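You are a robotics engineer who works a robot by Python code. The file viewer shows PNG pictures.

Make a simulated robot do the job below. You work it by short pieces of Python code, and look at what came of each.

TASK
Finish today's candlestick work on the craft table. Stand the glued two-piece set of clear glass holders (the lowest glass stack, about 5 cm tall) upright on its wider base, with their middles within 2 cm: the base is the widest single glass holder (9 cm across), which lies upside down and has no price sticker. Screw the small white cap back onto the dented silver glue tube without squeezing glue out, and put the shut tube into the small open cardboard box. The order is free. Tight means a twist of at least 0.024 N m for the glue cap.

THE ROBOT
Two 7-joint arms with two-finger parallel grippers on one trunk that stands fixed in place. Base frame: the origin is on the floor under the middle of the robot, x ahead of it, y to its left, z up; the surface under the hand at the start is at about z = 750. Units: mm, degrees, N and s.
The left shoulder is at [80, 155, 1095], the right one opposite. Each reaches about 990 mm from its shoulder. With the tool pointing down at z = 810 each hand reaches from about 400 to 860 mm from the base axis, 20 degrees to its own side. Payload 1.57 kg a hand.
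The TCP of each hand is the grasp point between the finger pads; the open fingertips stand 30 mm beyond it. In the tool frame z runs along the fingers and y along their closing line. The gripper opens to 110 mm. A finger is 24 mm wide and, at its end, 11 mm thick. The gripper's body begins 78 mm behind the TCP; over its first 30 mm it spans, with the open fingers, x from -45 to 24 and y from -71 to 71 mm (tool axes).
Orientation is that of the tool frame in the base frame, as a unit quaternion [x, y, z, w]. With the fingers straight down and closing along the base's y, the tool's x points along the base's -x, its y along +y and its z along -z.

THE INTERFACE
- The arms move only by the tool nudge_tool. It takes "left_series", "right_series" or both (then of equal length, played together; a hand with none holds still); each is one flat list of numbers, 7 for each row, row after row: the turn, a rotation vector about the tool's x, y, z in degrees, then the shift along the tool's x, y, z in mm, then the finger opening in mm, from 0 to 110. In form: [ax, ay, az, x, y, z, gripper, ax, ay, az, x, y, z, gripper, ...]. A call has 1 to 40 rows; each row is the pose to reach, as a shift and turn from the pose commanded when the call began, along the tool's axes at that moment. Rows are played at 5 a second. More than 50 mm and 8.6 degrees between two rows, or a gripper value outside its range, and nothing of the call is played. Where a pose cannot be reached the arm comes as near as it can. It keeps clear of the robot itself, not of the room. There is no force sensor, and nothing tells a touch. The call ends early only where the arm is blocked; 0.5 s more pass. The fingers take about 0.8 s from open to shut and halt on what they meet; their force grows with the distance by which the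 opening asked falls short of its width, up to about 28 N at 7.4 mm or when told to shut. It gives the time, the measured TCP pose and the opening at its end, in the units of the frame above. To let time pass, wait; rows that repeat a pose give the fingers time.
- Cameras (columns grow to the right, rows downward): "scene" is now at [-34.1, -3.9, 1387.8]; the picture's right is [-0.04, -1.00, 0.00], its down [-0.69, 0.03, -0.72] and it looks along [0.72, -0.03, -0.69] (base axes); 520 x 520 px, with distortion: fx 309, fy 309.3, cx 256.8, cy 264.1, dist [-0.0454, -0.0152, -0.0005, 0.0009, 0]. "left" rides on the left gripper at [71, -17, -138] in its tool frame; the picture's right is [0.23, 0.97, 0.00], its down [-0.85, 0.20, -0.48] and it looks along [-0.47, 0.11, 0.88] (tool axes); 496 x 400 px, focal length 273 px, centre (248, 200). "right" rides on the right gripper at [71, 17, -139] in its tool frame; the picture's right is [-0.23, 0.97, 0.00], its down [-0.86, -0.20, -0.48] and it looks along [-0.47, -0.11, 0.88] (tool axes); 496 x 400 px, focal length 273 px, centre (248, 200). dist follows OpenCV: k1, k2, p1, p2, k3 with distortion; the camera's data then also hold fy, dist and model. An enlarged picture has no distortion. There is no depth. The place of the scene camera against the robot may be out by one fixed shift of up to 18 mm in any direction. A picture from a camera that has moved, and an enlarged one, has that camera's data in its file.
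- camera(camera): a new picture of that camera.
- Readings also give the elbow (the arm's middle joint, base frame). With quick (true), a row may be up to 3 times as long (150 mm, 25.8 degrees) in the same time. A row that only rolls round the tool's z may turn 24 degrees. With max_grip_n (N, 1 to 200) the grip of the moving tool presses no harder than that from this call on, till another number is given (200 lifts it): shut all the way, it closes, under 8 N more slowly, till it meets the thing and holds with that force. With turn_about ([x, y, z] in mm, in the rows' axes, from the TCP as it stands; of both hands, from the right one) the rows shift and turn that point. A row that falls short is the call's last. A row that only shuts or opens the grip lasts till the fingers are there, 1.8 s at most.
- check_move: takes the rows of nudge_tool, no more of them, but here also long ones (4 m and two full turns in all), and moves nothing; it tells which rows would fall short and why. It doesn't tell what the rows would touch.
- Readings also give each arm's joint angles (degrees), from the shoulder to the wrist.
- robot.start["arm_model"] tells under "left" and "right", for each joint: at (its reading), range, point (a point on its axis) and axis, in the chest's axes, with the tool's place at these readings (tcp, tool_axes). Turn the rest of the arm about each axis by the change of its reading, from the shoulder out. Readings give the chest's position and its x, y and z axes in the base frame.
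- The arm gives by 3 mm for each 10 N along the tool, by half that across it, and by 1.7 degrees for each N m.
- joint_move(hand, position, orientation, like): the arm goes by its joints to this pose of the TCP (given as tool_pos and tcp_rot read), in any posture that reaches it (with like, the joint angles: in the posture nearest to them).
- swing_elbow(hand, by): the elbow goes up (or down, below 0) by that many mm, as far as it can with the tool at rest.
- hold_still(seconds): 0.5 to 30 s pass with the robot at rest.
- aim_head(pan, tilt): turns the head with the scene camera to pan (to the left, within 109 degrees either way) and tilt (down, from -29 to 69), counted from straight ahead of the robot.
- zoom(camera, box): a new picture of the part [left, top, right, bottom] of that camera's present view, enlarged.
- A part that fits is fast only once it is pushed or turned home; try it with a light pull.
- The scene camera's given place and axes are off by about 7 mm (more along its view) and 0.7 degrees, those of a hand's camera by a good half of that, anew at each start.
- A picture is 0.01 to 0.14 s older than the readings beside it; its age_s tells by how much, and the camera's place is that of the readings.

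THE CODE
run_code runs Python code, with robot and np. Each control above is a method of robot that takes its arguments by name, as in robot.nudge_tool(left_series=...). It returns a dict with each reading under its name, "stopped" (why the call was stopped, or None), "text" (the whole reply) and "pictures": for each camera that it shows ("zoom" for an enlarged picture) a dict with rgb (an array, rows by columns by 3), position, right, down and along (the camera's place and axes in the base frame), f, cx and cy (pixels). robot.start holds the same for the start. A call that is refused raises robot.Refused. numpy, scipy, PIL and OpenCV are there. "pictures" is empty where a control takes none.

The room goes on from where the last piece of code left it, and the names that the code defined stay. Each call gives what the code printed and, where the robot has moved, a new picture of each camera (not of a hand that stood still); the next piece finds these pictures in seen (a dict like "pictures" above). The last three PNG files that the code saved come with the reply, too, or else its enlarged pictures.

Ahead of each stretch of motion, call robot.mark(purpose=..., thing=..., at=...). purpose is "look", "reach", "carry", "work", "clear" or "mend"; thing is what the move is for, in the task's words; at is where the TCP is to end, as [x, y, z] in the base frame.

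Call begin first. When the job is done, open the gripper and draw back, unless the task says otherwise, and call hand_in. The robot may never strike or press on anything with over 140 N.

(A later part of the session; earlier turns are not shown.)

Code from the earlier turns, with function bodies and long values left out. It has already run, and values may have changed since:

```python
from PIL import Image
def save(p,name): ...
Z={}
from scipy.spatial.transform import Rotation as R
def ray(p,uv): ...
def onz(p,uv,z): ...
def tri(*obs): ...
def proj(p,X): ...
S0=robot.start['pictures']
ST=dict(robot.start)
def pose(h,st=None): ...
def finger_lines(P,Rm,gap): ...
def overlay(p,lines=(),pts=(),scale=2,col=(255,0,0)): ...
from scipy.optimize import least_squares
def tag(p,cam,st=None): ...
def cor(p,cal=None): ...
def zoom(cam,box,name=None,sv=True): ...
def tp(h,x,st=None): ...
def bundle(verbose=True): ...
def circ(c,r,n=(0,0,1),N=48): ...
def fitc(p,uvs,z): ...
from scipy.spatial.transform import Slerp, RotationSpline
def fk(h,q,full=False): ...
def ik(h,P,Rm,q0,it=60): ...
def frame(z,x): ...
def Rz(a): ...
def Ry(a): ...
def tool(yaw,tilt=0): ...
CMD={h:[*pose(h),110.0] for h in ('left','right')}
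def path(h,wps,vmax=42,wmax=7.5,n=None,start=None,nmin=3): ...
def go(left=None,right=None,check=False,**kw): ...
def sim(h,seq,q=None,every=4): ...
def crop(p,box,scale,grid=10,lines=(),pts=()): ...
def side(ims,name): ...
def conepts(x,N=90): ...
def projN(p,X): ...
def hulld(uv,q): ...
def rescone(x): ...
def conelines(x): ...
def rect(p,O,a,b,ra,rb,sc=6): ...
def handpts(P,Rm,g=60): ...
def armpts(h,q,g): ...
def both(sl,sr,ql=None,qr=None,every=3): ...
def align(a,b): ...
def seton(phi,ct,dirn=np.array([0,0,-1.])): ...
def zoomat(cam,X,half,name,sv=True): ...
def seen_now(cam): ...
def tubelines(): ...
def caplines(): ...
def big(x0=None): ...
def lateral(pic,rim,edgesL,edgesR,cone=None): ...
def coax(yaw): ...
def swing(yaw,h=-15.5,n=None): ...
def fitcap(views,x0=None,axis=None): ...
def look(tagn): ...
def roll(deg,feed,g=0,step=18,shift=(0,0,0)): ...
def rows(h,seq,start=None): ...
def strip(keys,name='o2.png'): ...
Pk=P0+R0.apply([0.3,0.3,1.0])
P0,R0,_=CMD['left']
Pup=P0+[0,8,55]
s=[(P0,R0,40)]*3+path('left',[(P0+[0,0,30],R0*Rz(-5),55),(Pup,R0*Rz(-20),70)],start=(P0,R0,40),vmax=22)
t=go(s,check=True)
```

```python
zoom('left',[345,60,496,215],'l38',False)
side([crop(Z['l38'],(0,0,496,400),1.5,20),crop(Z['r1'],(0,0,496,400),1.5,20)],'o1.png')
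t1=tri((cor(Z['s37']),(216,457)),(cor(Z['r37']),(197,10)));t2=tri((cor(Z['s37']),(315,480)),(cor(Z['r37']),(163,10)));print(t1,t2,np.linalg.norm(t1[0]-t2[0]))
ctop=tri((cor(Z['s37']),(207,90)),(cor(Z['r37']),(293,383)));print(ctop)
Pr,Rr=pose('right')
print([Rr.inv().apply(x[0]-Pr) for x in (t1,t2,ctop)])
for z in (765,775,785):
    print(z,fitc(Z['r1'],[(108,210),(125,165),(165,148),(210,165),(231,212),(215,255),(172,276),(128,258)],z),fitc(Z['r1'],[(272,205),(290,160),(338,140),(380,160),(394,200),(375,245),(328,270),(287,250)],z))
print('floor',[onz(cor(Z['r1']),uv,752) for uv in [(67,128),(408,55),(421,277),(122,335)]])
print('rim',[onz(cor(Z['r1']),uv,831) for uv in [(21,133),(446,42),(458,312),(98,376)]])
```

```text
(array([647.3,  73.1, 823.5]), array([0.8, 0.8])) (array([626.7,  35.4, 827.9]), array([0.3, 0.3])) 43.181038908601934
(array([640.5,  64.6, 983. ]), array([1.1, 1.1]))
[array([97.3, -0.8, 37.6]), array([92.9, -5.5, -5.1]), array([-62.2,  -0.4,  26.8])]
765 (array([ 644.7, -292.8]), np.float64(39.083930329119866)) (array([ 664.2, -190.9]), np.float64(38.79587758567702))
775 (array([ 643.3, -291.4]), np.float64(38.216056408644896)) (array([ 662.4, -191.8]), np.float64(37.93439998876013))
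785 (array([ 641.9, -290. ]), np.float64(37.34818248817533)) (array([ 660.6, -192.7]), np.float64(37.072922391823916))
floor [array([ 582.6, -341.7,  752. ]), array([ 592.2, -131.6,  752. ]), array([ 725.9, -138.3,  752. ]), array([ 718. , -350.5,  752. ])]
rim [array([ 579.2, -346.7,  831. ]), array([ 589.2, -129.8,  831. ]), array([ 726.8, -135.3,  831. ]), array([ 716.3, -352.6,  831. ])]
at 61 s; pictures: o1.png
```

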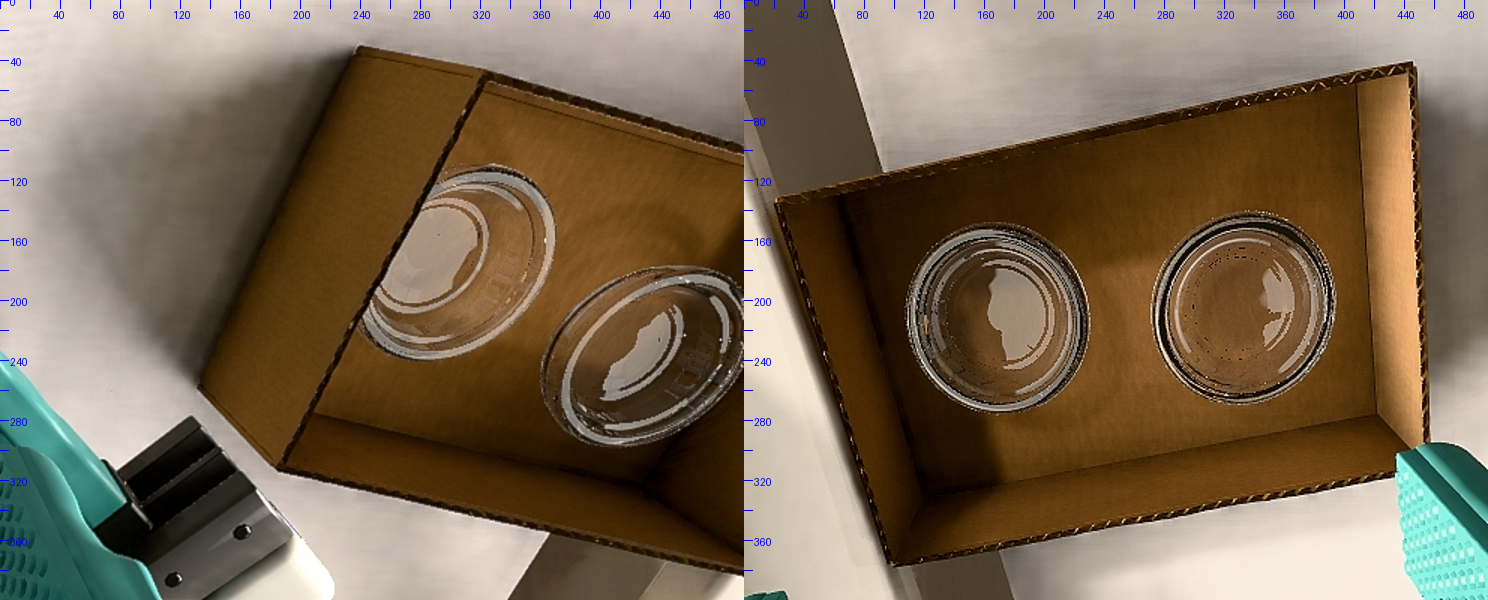

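```python
def fitring(views,x0):
    def f(x):
        a=np.array([q for q,_ in circ(x[:3],x[3],N=72)]);r=[]
        for k,uv in views.items():
            p=cor(Z[k]);r+=list(hulld(projN(p,a),uv)*np.linalg.norm(x[:3]-p['position'])/p['f'])
        return np.array(r)
    s=least_squares(f,x0);print(s.x,'res %.1f'%np.abs(s.fun).max());return s.x
H1=fitring({'r1':[(272,205),(290,160),(338,140),(380,160),(394,200),(375,245),(328,270),(287,250)],'l38':[(300,112),(335,109),(362,128),(369,160),(345,215),(290,240),(255,232)],'s4':[(151,378),(170,354),(200,347),(232,357),(247,382)]},[662,-192,778,38])
H2=fitring({'r1':[(108,210),(125,165),(165,148),(210,165),(231,212),(215,255),(172,276),(128,258)],'l38':[(360,250),(385,205),(440,178),(485,183),(470,275),(410,298),(372,282)],'s4':[(279,385),(298,366),(328,360),(360,368),(375,388)]},[643,-291,778,38])
tA=Rr.inv().apply((t1[0]+t2[0])/2-Pr);tB=Rr.inv().apply(ctop[0]-Pr);tu=(tB-tA)/np.linalg.norm(tB-tA)
tw=Rr.inv().apply(t1[0]-t2[0]);tw-=tu*(tw@tu);tw/=np.linalg.norm(tw);tn=np.cross(tu,tw)
TUBE=np.array([tA+s_*tu+w*np.cos(a)*tw+h*np.sin(a)*tn for s_,w,h in [(0,21.5,1),(20,19.5,4),(50,18,8),(70,18.5,10),(85,18.7,12),(105,17,13.5),(122,15,15),(130,7.4,7.4),(157,4.3,4.3)] for a in np.arange(12)*np.pi/6])
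Gc=tA+95*tu
lc=(H1[:3]-H2[:3]);lc[2]=0;lc/=np.linalg.norm(lc);yawb=np.degrees(np.arctan2(lc[1],lc[0]));px=np.array([lc[1],-lc[0],0])
Rb=R.from_rotvec(np.radians(12)*lc)*tool(yawb,4)
print('tool z',Rb.apply([0,0,100]),'tube axis',Rb.apply(tu*100),'width dir',Rb.apply(tw*100))
mid=(H1[:3]+H2[:3])/2
Pb=mid+12*lc-8*px-Rb.apply(Gc); Pb[2]=0; low=(Rb.apply(TUBE))[:,2]; Pb[2]=mid[2]+2-low.min(); print('Pb',Pb,low.reshape(-1,12).min(1)+Pb[2])
Rg_=tool(-135,0); Pset=np.array([693.7,295.5,813.])
Rw0=CMD['right'][1]
sr=path('right',[(np.array([632,-15,965.]),Slerp([0,1],R.concatenate([Rw0,Rb]))(0.33),0),(Pb+[0,25,125],Rb,0),(Pb+[0,0,65],Rb,0)],wmax=6.5)
sl=path('left',[(np.array([685,265,975.]),Rg_,96),(Pset+[0,0,62],Rg_,96)],n=len(sr))
ql,qr=both(sl,sr,every=2)
for P,Rm,g in sr[::2]:
    X=P+Rm.apply(TUBE);print('tube minz %.0f miny %.0f'%(X[:,2].min(),X[:,1].min()),end='; ')
print();print(go(sl,sr,check=True))
```

```text
[ 662.  -191.8  780.    37.9] res 2.9
[ 642.8 -290.6  778.8   39.1] res 3.9
tool z [-19.   10.8 -97.6] tube axis [17.4 98.5  0.6] width dir [-30.8   6.1 -94.9]
Pb [ 649.8 -229.7  824.9] [781.4 783.4 785.1 784.7 784.6 786.4 787.9 795.4 798.6]
0 gap 75 minz 1008 836 [ 644.   77. 1039.] [  21.   45.   53.   84.  -43.   76. -143.] [627.  39. 923.] [ 10.  57.   6. 119. -62. -75.  -5.] 
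2 gap 58 minz 1006 883 [ 652.  117. 1037.] [  25.   44.   51.   83.  -42.   75. -141.] [629.  21. 946.] [  8.  47.   3. 120. -68. -63.   6.] 
4 gap 90 minz 998 935 [ 662.  162. 1029.] [  27.   44.   49.   82.  -41.   74. -137.] [631.  -7. 964.] [  6.  39.  -1. 117. -85. -51.  24.] 
6 gap 160 minz 986 937 [ 670.  201. 1017.] [  30.   44.   47.   80.  -41.   73. -133.] [635. -41. 965.] [   2.   36.   -7.  110. -107.  -47.   45.] 
8 gap 238 minz 971 932 [ 677.  233. 1001.] [  31.   45.   44.   79.  -41.   72. -128.] [640. -84. 963.] [  -4.   36.  -15.  101. -127.  -51.   63.] 
10 gap 304 minz 952 927 [683. 258. 982.] [  31.   47.   41.   78.  -41.   70. -121.] [ 645. -132.  960.] [  -8.   40.  -23.   92. -143.  -58.   74.] 
12 gap 350 minz 922 921 [688. 277. 952.] [  32.   49.   40.   77.  -42.   67. -120.] [ 649. -177.  955.] [ -11.   44.  -29.   83. -154.  -66.   80.] 
14 gap 384 minz 869 898 [692. 292. 899.] [  33.   54.   38.   77.  -44.   63. -120.] [ 650. -216.  931.] [ -11.   50.  -31.   77. -160.  -69.   81.] 
16 gap 392 minz 845 857 [694. 296. 875.] [  33.   56.   37.   76.  -45.   61. -120.] [ 650. -230.  890.] [  -9.   53.  -31.   78. -159.  -66.   79.] 
tube minz 826 miny 30; tube minz 844 miny -3; tube minz 861 miny -49; tube minz 866 miny -100; tube minz 874 miny -158; tube minz 885 miny -216; tube minz 898 miny -268; tube minz 888 miny -309; tube minz 846 miny -323; 
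every row is in reach
at 61 s; pictures: scene
```

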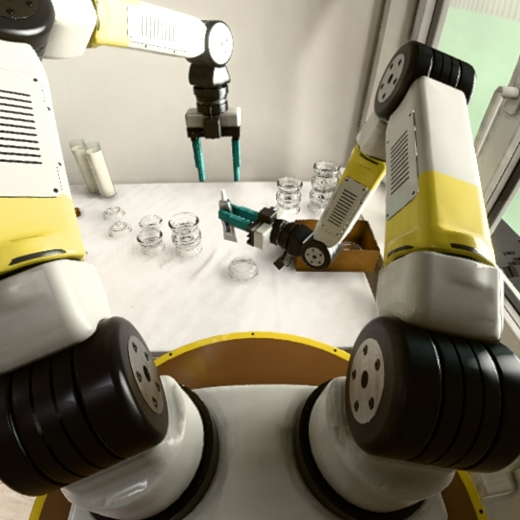

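```python
from scipy.spatial.distance import cdist
sr2=[tuple(CMD['right'])]*3+sr
sl2=path('left',[(np.array([685,265,985.]),Rg_,96),(Pset+[0,0,62],Rg_,96)],n=16)
print([int(cdist(b[0]+b[1].apply(TUBE),handpts(*a)).min()) for a,b in zip(sl2,sr2)])
t=go(sl2,sr2,check=True);print(t)
if t.startswith('every'):
    robot.mark(purpose='carry',thing='shut glue tube to the small open cardboard box (left hand reaches for the two-piece set)',at=[float(x) for x in Pb])
    r=go(sl2,sr2)
```

```text
[34, 27, 26, 34, 53, 80, 108, 133, 155, 179, 205, 229, 254, 280, 305, 329]
every row is in reach
left pos [691.9 294.5 875.3] err [-1.8 -1.   0.3] rot err 0.36 gap 96.1 q [33.6, 54.6, 37.1, 78.3, -45.4, 60.3, -119.6]
right pos [ 648.6 -228.9  889. ] err [-1.2  0.8 -0.9] rot err 0.41 gap 25.7 q [-17.1, 57.1, -46.2, 79.6, -145.6, -68.9, 69.8]
t 66.1 stopped None
at 66 s; pictures: scene, right, left
```

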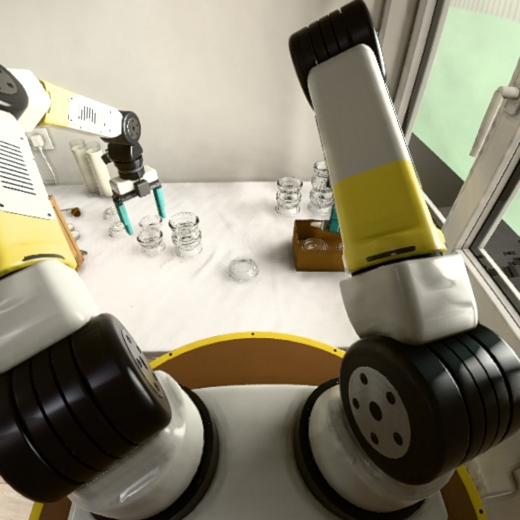

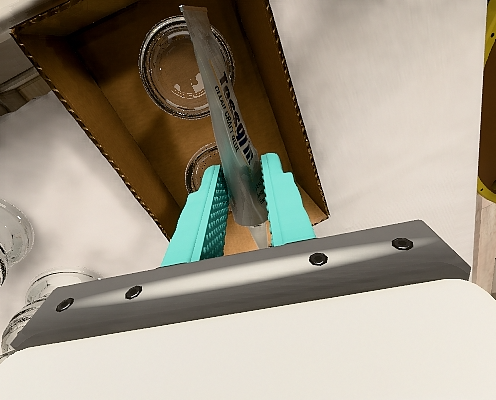

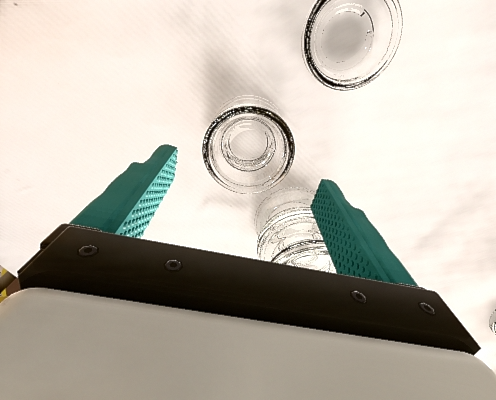

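```python
Z['r40']=seen_now('right'); zoom('left',[185,85,325,200],'l40',False); zoom('right',[120,0,270,125],'r41',False); zoom('scene',[125,205,185,265],'s40',False)
rim=[np.array(x) for x in [(579.2,-346.7,831),(589.2,-129.8,831),(726.8,-135.3,831),(716.3,-352.6,831)]]
L=circ(H1[:3],H1[3])+circ(H2[:3],H2[3])+list(zip(rim,rim[1:]+rim[:1]))
side([crop(Z['r40'],(0,0,400,300),2,20,lines=L),crop(Z['r41'],(0,0,496,400),1.5,20,lines=L)],'o1.png')
L=circ([693.7,295.5,802],37)+circ([693.7,295.5,752],37)
side([crop(Z['l40'],(0,0,496,400),1.8,20,lines=L),crop(Z['s40'],(60,140,400,480),2,20,lines=L)],'o2.png')
```

```text
at 66 s; pictures: o1.png, o2.png
```

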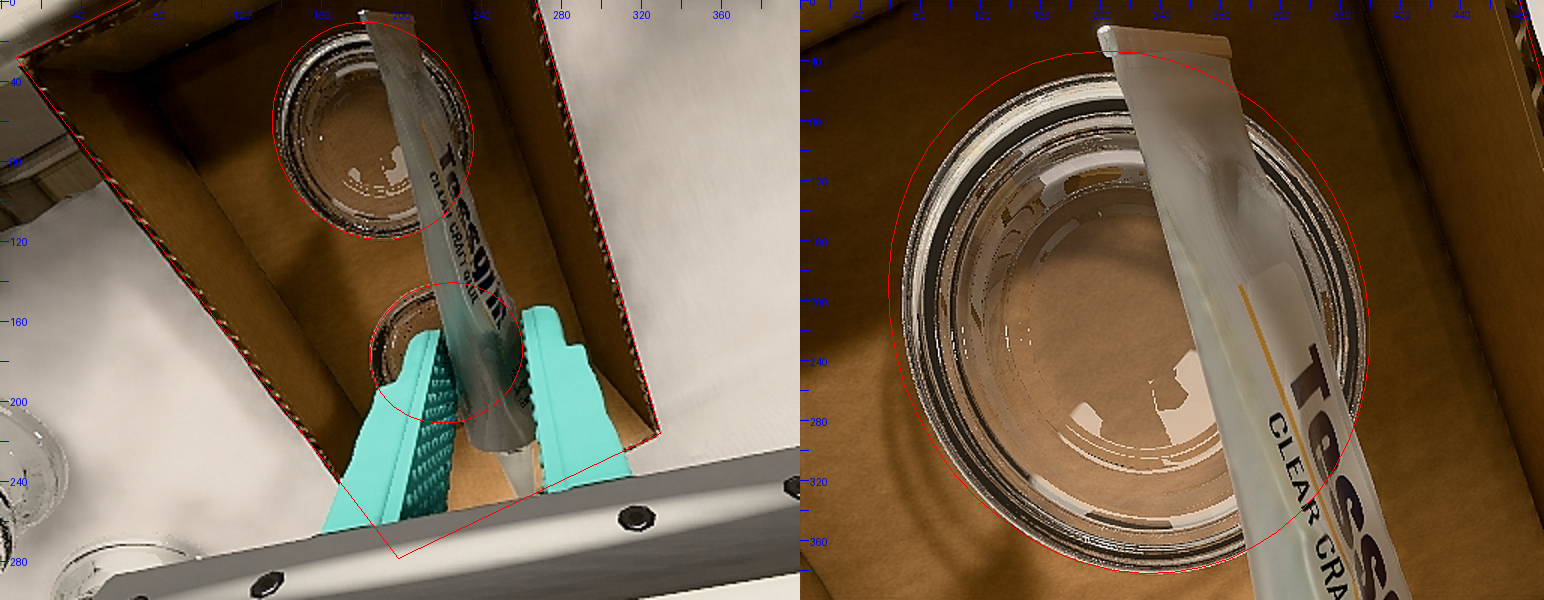

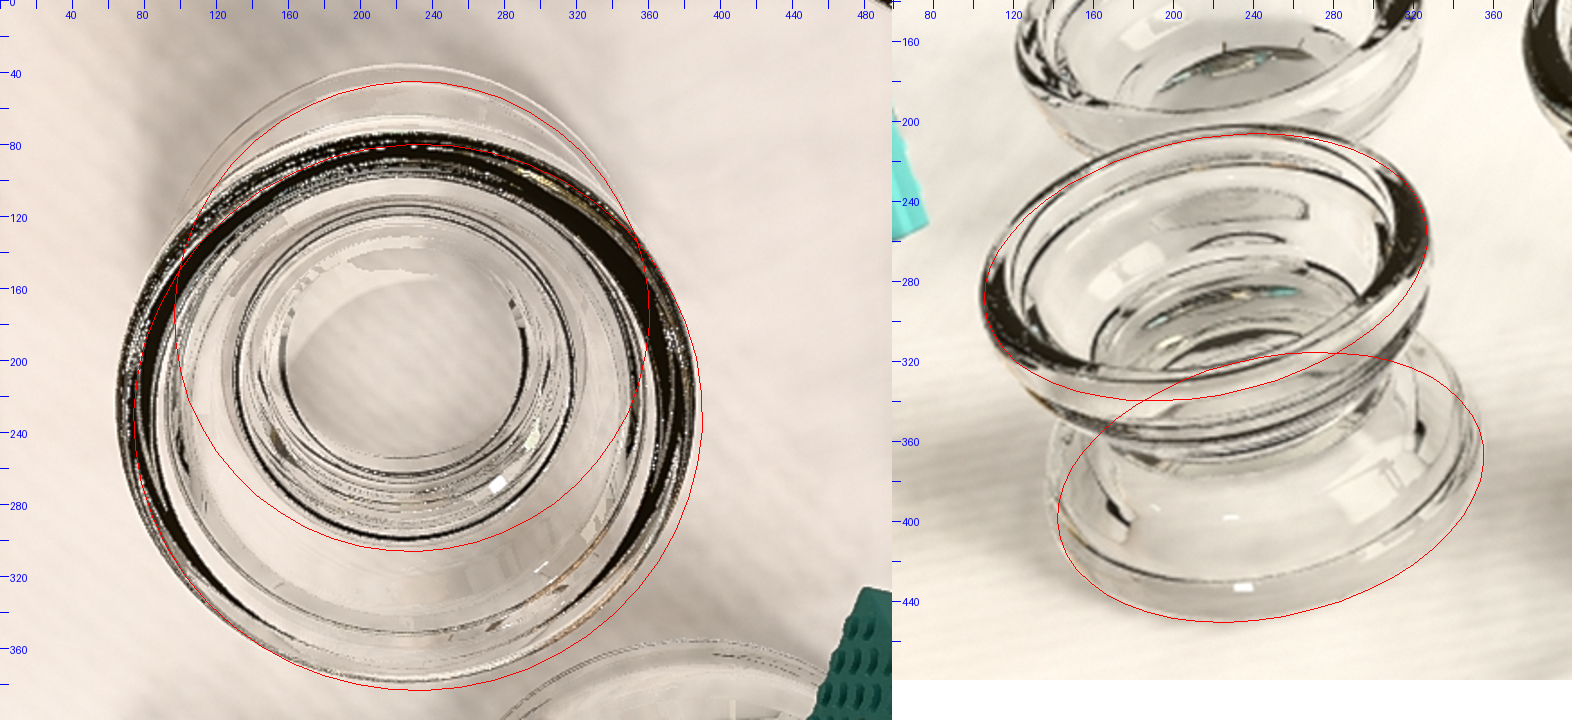

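```python
Rb2=R.from_rotvec(np.radians(12)*lc)*tool(yawb,2.5)
Pb2=np.array([Pb[0]+1,Pb[1],822.0]); X=Pb2+Rb2.apply(TUBE); print(X[:,2].reshape(-1,12).min(1), X[:,1].min(),X[:,1].max())
Pset=np.array([694.4,298,813.])+[1.5,0.5,0]
sr=path('right',[(Pb2,Rb2,0)],vmax=15); sl=path('left',[(Pset,Rg_,94)],n=len(sr))
t=go(sl,sr,check=True);print(t)
if t.startswith('every'):
    robot.mark(purpose='carry',thing='shut glue tube into the box (left hand reaches for the two-piece set)',at=[float(x) for x in Pb2])
    r=go(sl,sr)
```

```text
[781.  782.5 783.3 782.5 782.  783.2 784.4 791.7 794.2] -322.8580069217087 -166.6686646165017
every row is in reach
left pos [693.7 297.9 812.8] err [-2.2 -0.6 -0.2] rot err 0.26 gap 96.1 q [32.7, 60.3, 34.1, 76.8, -47.8, 56.1, -119.0]
right pos [ 649.6 -227.7  822.6] err [-1.2  2.   0.6] rot err 0.22 gap 25.7 q [-15.8, 63.5, -44.5, 79.2, -143.0, -63.6, 68.5]
t 68.0 stopped None
at 68 s; pictures: scene, right, left
```

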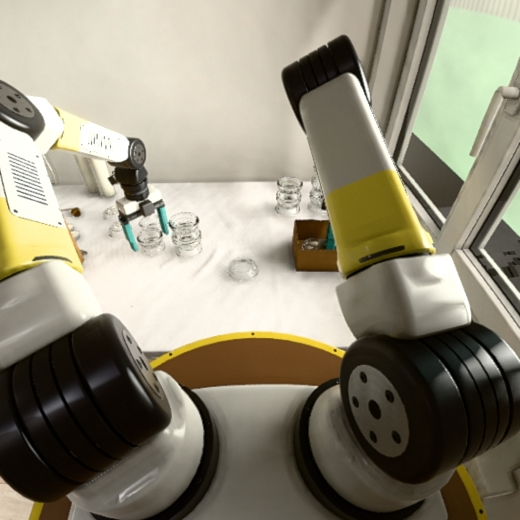

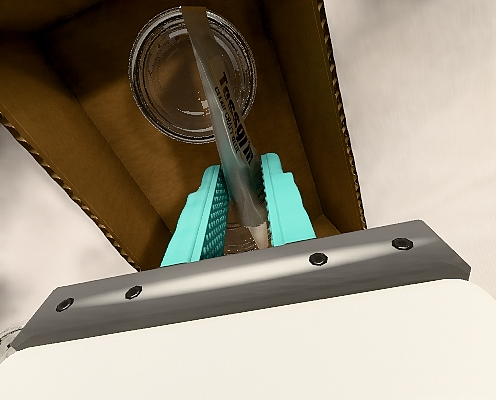

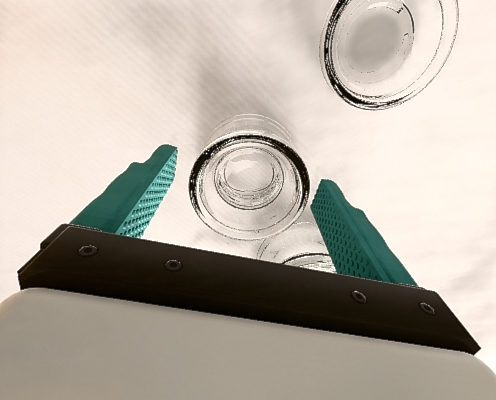

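```python
zoom('right',[110,0,290,150],'r42',False); zoom('left',[170,105,335,245],'l42',False)
P,Rm=pose('left')
side([crop(Z['r42'],(0,0,496,400),1.5,20,lines=circ([642.8,-290.3,776],37.5)),crop(Z['l42'],(0,0,496,400),1.5,20,lines=circ([P[0],P[1],801],37.5))],'o1.png')
H2b=fitring({'r1':[(108,210),(125,165),(165,148),(210,165),(231,212),(215,255),(172,276),(128,258)],'r41':[(68,210),(85,125),(130,70),(185,48),(300,90),(360,175),(377,250),(355,325),(240,382),(150,357),(90,295)],'l38':[(360,250),(385,205),(440,178),(485,183),(470,275),(410,298),(372,282)]},[643,-291,778,38])
```

```text
[ 643.  -289.2  779.1   38.3] res 4.8
at 68 s; pictures: o1.png
```

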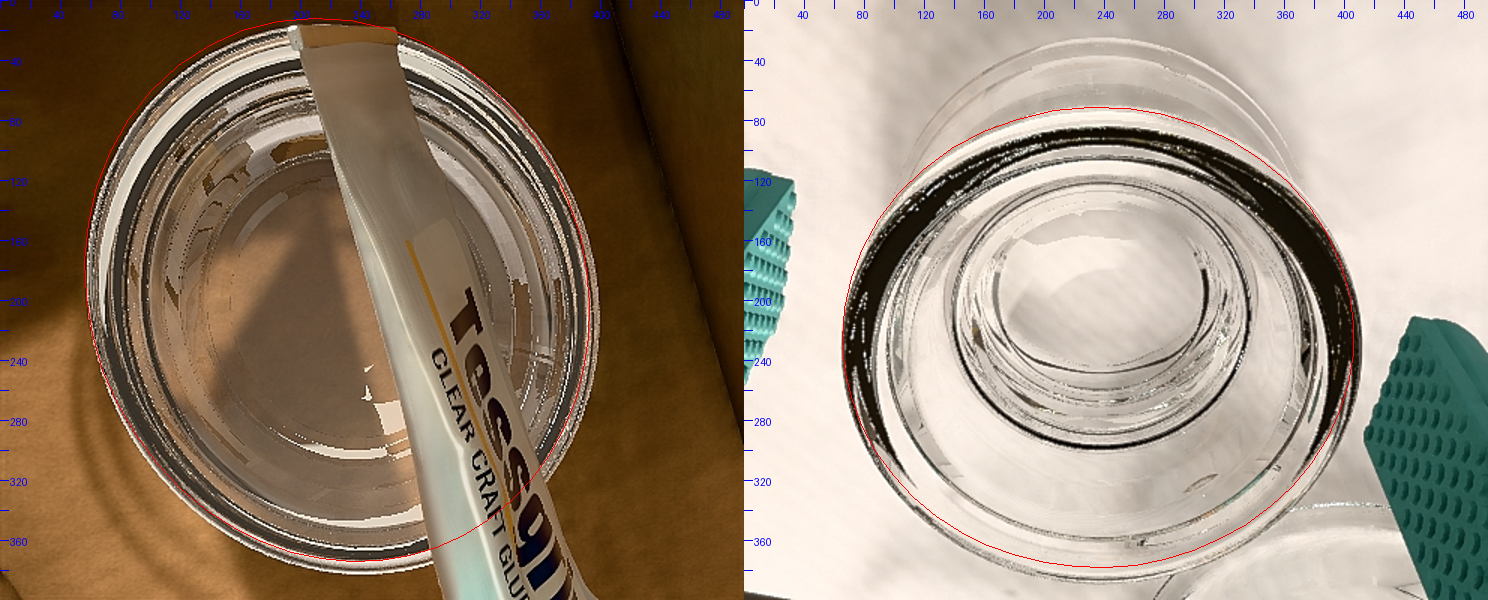

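```python
Pb3=Pb2-[0,0,2.5]
sr=[(Pb3,Rb2,0),(Pb3,Rb2,0),(Pb3,Rb2,30),(Pb3,Rb2,35),(Pb3,Rb2,41),(Pb3,Rb2,48),(Pb3,Rb2,55),(Pb3,Rb2,56)]
sl=[(Pset,Rg_,0)]*len(sr)
robot.mark(purpose='clear',thing='shut glue tube (left hand grips the two-piece set)',at=[float(x) for x in Pb3])
r=go(sl,sr)
```

```text
left pos [695.6 297.9 813.8] err [-0.3 -0.6  0.8] rot err 0.31 gap 75.5 q [33.0, 60.5, 35.0, 76.8, -48.9, 56.5, -118.2]
right pos [ 649.4 -229.1  820.1] err [-1.4  0.6  0.6] rot err 0.21 gap 55.4 q [-15.7, 63.9, -44.5, 78.8, -142.9, -63.7, 68.7]
t 70.7 stopped None
at 71 s; pictures: scene, right, left
```

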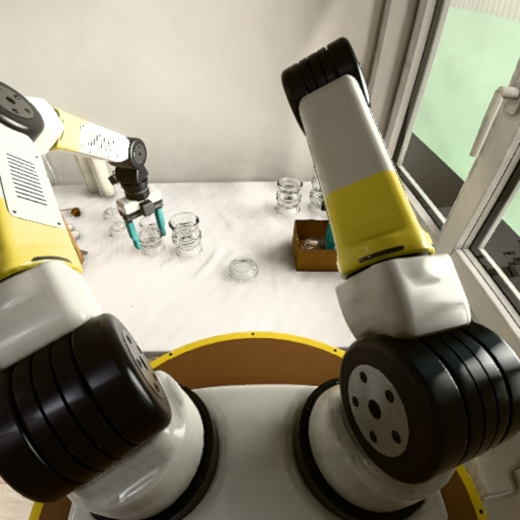

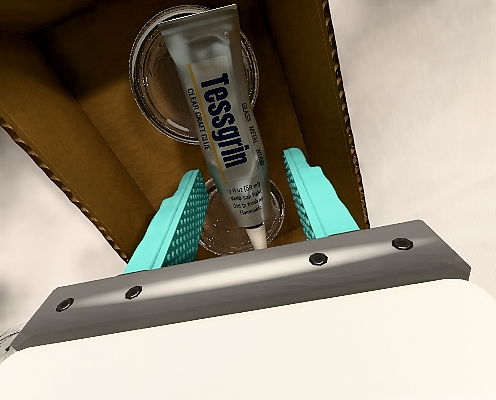

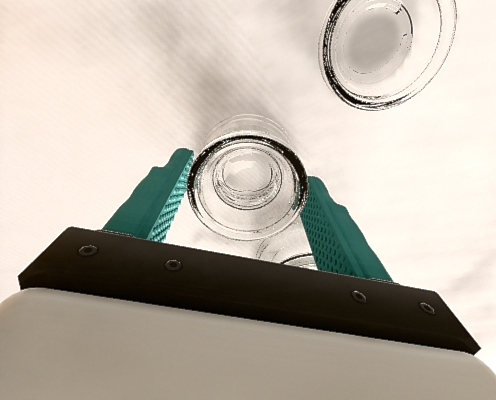

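```python
Bs=fitring({'s8':[(100,272),(120,322),(170,358),(240,371),(310,356),(360,320),(382,268)],'l1':[(60,190),(75,150),(115,132),(170,150),(210,195),(221,245),(200,285),(160,296),(110,280),(75,240)]},[595,21,752,46])
for z in (772,775,778):print(z,fitc(Z['s8'],[(143,222),(165,260),(235,280),(305,262),(336,220),(305,178),(235,163),(170,183)],z))
Ppl=np.array([Bs[0]+1,Bs[1],872.])
sl=path('left',[(Pset+[-5,0,75],Rg_,0),(np.array([660,235,948.]),Rg_,0),(np.array([620,120,945.]),Rg_,0),(Ppl+[0,8,25],Rg_,0),(Ppl,Rg_,0)],vmax=30)
zb=Rb2.apply([0,0,1])
sr=path('right',[(Pb3-70*zb,Rb2,56),(np.array([640,-255,1010.]),tool(yawb-10,5),70)],vmax=28)
for P,Rm,g in sl: print(P.round(), 'side %.0f over %.0f'%(np.hypot(P[0]-687,P[1]-187)-44-38,P[2]-63.5-858),end=' | ')
ql,qr=both(sl,sr,every=5);t=go(sl,sr,check=True);print(t)
```

```text
[592.4  21.7 754.3  46.9] res 1.6
772 (array([594.2,  22.4]), np.float64(29.134720793383565))
775 (array([591. ,  22.3]), np.float64(28.987873367202805))
778 (array([587.9,  22.2]), np.float64(28.84102594102523))
[696. 298. 820.] side 30 over -102 | [695. 298. 839.] side 30 over -83 | [693. 298. 868.] side 30 over -54 | [690. 298. 893.] side 29 over -29 | [682. 285. 918.] side 16 over -4 | [671. 261. 939.] side -7 over 17 | [660. 235. 948.] side -27 over 26 | [650. 210. 948.] side -39 over 26 | [640. 183. 947.] side -35 over 26 | [631. 154. 946.] side -17 over 25 | [622. 126. 945.] side 7 over 24 | [613.  99. 941.] side 33 over 20 | [603.  70. 930.] side 62 over 8 | [596.  45. 914.] side 87 over -8 | [593.  28. 895.] side 102 over -27 | [593.  23. 878.] side 107 over -43 | [593.  22. 872.] side 108 over -50 | 0 gap 344 minz 790 787 [696. 298. 820.] [  33.   61.   35.   75.  -49.   57. -119.] [ 653. -230.  825.] [ -15.   64.  -45.   77. -143.  -65.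   69.] 
5 gap 325 minz 909 924 [671. 261. 939.] [  33.   48.   40.   83.  -43.   64. -116.] [ 657. -245.  958.] [ -20.   51.  -51.   81. -145.  -68.   73.] 
10 gap 244 minz 915 979 [622. 126. 945.] [ 23.  43.  41.  97. -43.  59. -99.] [ 640. -255. 1010.] [ -25.   43.  -55.   88. -146.  -65.   75.] 
15 gap 158 minz 848 979 [593.  23. 878.] [ 11.  49.  37. 101. -49.  51. -83.] [ 640. -255. 1010.] [ -25.   43.  -55.   88. -146.  -65.   75.] 
16 gap 160 minz 842 979 [593.  22. 872.] [ 11.  49.  36. 101. -49.  50. -83.] [ 640. -255. 1010.] [ -25.   43.  -55.   88. -146.  -65.   75.] 
every row is in reach
at 71 s; pictures: scene
```

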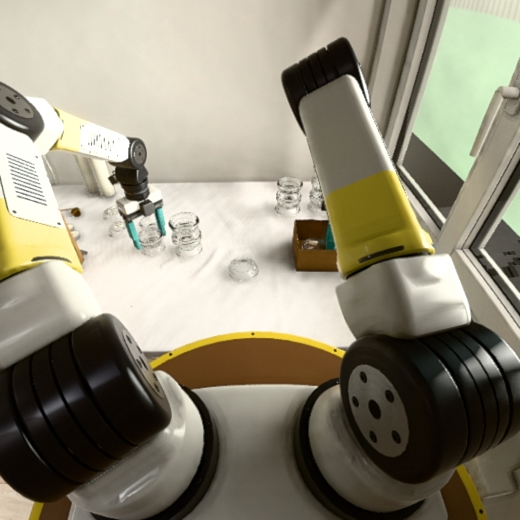

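```python
sl=path('left',[(Pset+[-5,0,100],Rg_,0),(np.array([658,240,955.]),Rg_,0),(np.array([620,120,948.]),Rg_,0),(Ppl+[0,8,25],Rg_,0),(Ppl,Rg_,0)],vmax=28)
t=go(sl,sr,check=True);print(t)
if t.startswith('every'):
    robot.mark(purpose='carry',thing='glued two-piece set to its base',at=[float(Ppl[0]),float(Ppl[1]),837.])
    r=go(sl,sr)
    zoom('scene',[208,222,278,292],'s43',False); zoom('left',[160,80,340,245],'l43',False)
    P,Rm=pose('left')
    L=circ(Bs[:3],Bs[3])+circ([Bs[0],Bs[1],773.5],29)+circ([P[0],P[1],P[2]-61],38)+circ([P[0],P[1],P[2]-12],38)
    side([crop(Z['s43'],(0,0,520,520),1.5,20,lines=L),crop(Z['l43'],(0,0,496,400),1.6,20,lines=L)],'o1.png')
```

```text
every row is in reach
left pos [593.7  21.8 872.3] err [0.3 0.1 0.3] rot err 0.21 gap 75.5 q [10.7, 48.6, 35.8, 102.0, -48.3, 49.7, -82.7]
right pos [ 639.1 -253.9 1010.9] err [-0.9  1.1  0.9] rot err 0.27 gap 69.4 q [-25.6, 42.2, -55.9, 89.4, -145.9, -64.1, 74.3]
t 75.5 stopped None
at 76 s; pictures: scene, right, left, o1.png
```

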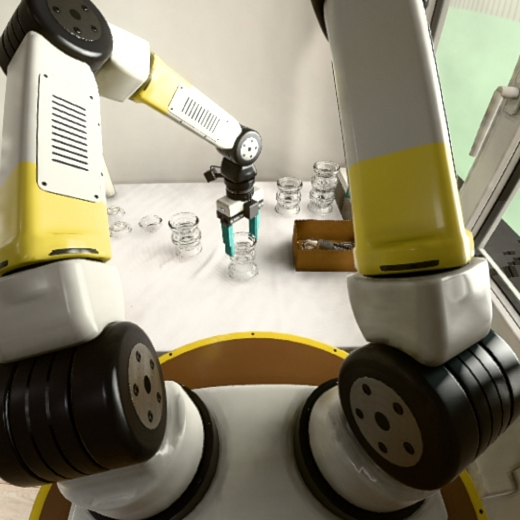

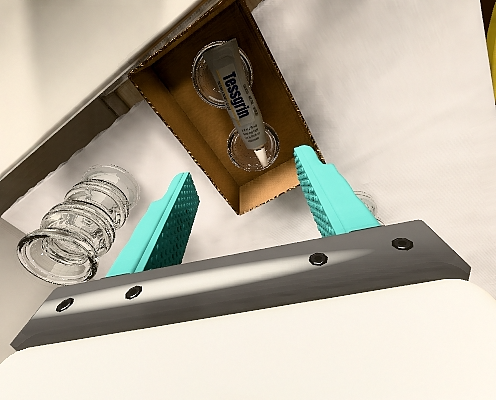

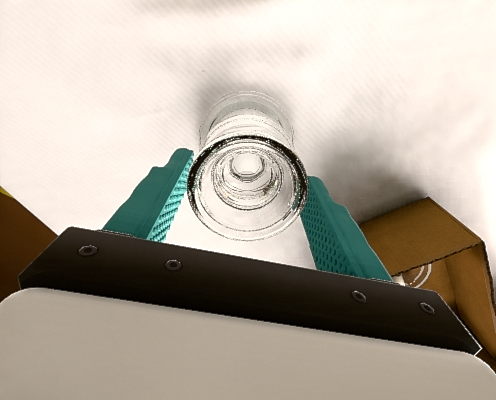

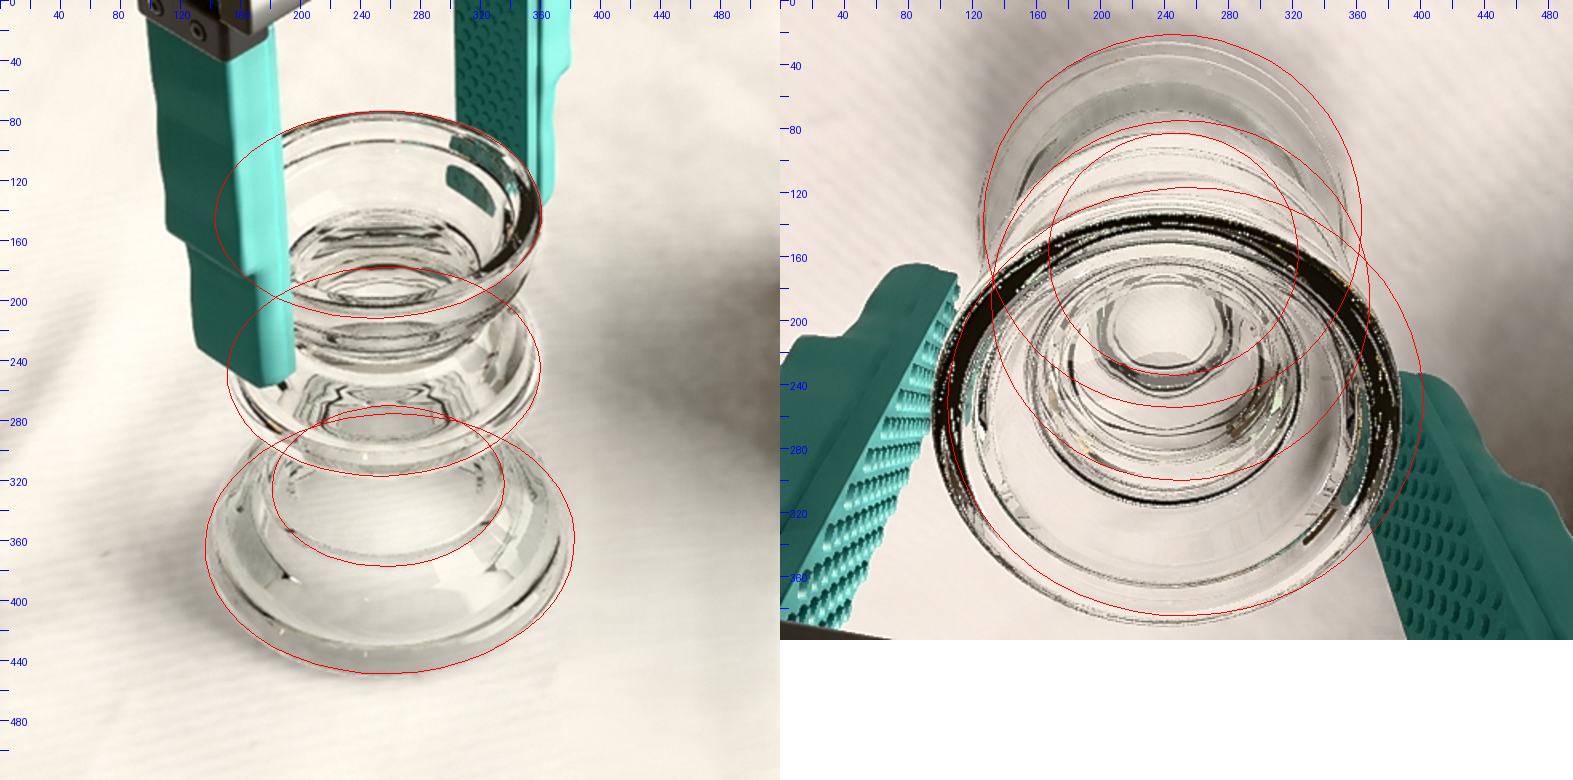

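```python
Pd=np.array([Ppl[0]-0.3,Ppl[1]+0.3,838.5])
r=go(left=path('left',[(Pd,Rg_,0)],vmax=9))
def lk(n):
    zoom('scene',[213,232,273,292],'s'+n,False); zoom('left',[160,80,340,245],'l'+n,False)
    side([crop(Z['s'+n],(0,0,520,520),1.5,20),crop(Z['l'+n],(0,0,496,400),1.6,20)],'o1.png')
lk('44')
```

```text
left pos [593.2  22.2 840.9] err [0.1 0.2 2.4] rot err 0.21 gap 75.5 q [10.4, 51.7, 34.2, 102.1, -51.4, 47.1, -80.7]
t 76.9 stopped None
at 77 s; pictures: scene, left, o1.png
```

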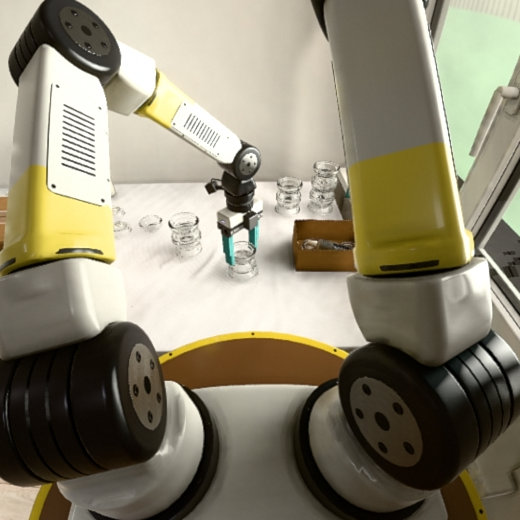

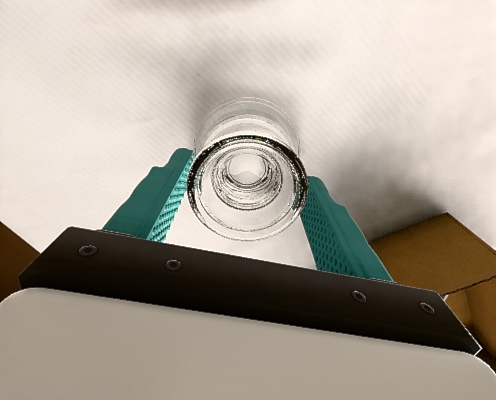

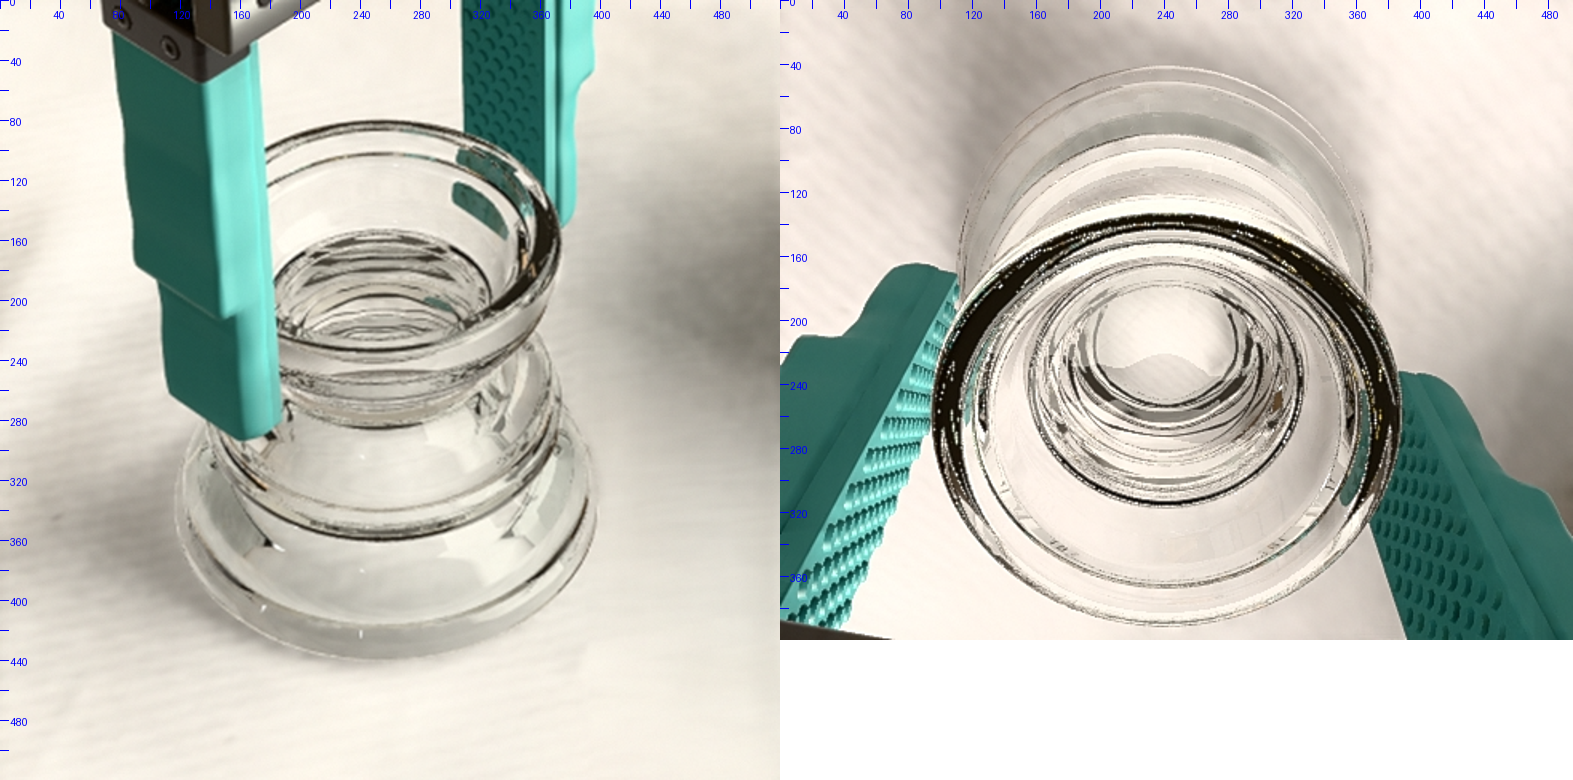

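```python
print('camera dz',Z['l44']['position']-Z['l43']['position'],'commanded',Pd-Ppl)
a=cor(Z['s43']);b=cor(Z['s44'])
def zat(p,uv,x):
    o,d_=ray(p,uv);return (o+d_*(x-o[0])/d_[0])
print(zat(a,(255,73.5),631.5),zat(b,(252,79.5),631.0))
print(zat(a,(176,258),552),zat(b,(163,293),551.5))
```

```text
camera dz [  0.    1.5 -30.9] commanded [ -0.3   0.3 -33.5]
[631.5  20.8 860.5] [631.   22.2 829.1]
[552.   48.  843.1] [551.5  49.1 812.1]
at 77 s; pictures: none, as the robot has not moved
```

```python
Pend=np.array([600,70,1000.])
s=[(Pd+[0,0,1.2],Rg_,80),(Pd+[0,0,1.2],Rg_,92),(Pd+[0,0,1.2],Rg_,102),(Pd+[0,0,1.2],Rg_,105)]
s+=path('left',[(Pd+[0,0,60],Rg_,105),(Pend,Rg_,105)],start=s[-1],vmax=28)
t=go(s,check=True);print(t)
if t.startswith('every'):
    robot.mark(purpose='clear',thing='glued two-piece set',at=[float(x) for x in Pend])
    r=go(s)
    zoom('scene',[213,232,273,292],'s45'); zoom('right',[130,0,340,220],'r45'); zoom('scene',[90,140,390,320],'s46')
```

```text
every row is in reach
left pos [ 600.1   72.  1000. ] err [0.1 2.  0. ] rot err 0.31 gap 105.5 q [19.9, 37.2, 44.8, 98.7, -38.9, 62.4, -94.4]
t 80.0 stopped None
at 80 s; pictures: scene, left, s45.png, r45.png, s46.png
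```

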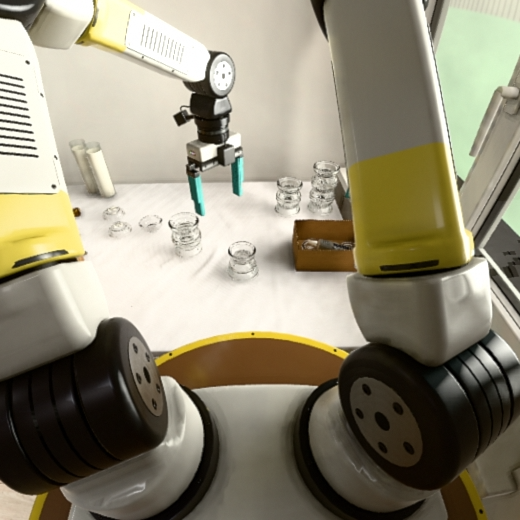

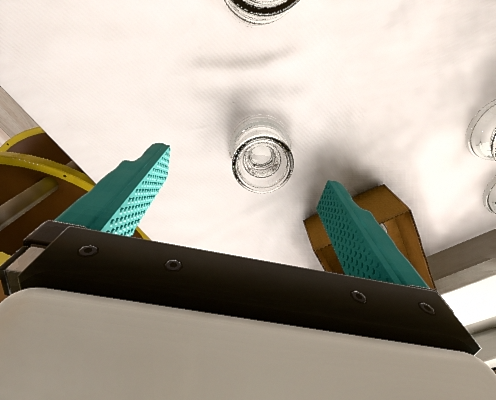

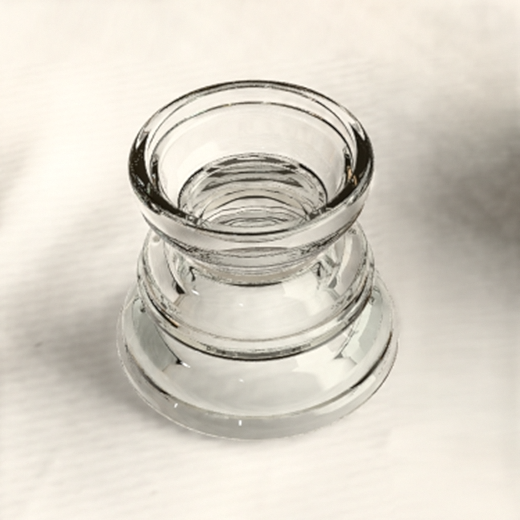

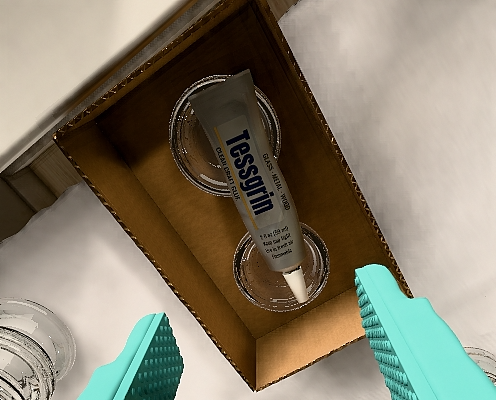

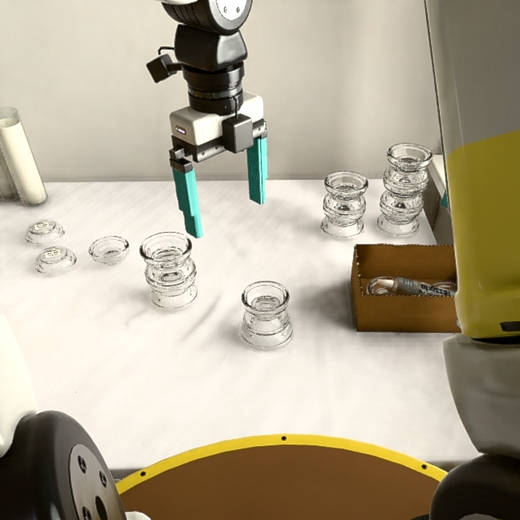

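```python
print('base',fitc(Z['s45'],[(117,335),(135,390),(185,427),(260,439),(335,425),(383,385),(398,330)],754))
print('set bottom',fitc(Z['s45'],[(136,272),(152,318),(200,350),(258,359),(315,349),(360,315),(375,268)],780))
print('set top',fitc(Z['s45'],[(127,165),(150,115),(200,87),(250,79),(305,88),(352,115),(374,160)],829))
now=seen_now('scene')
a=Image.fromarray(S0['scene']['rgb']).crop((0,130,400,320)).resize((1200,570),Image.BICUBIC);b=Image.fromarray(now['rgb']).crop((0,130,400,320)).resize((1200,570),Image.BICUBIC)
im=Image.new('RGB',(1200,1140));im.paste(a,(0,0));im.paste(b,(0,570));im.save('o1.png')
zoom('right',[215,95,300,180],'r46')
```

```text
base (array([590.6,  22. ]), np.float64(45.8294824823244))
set bottom (array([592.9,  22.1]), np.float64(38.17932231135407))
set top (array([593.2,  22.8]), np.float64(37.769569551559286))
at 80 s; pictures: o1.png, r46.png
```

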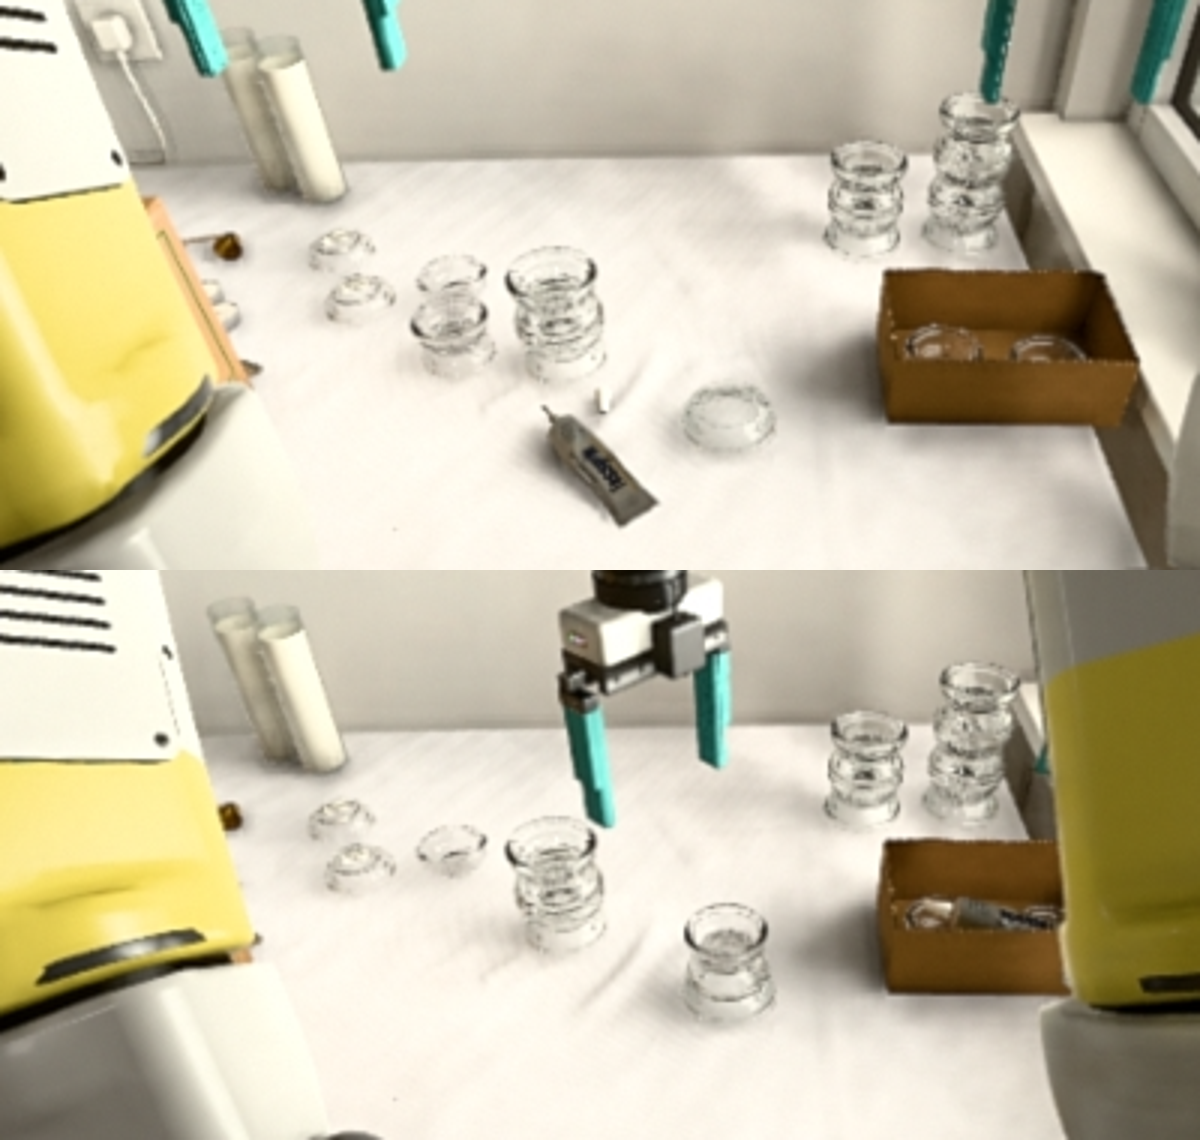

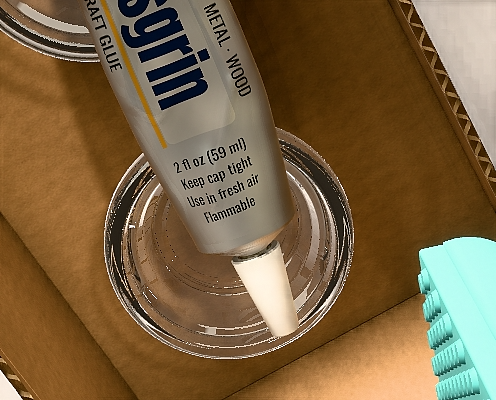

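Request:
hand_in()

```text
Handed in.
```

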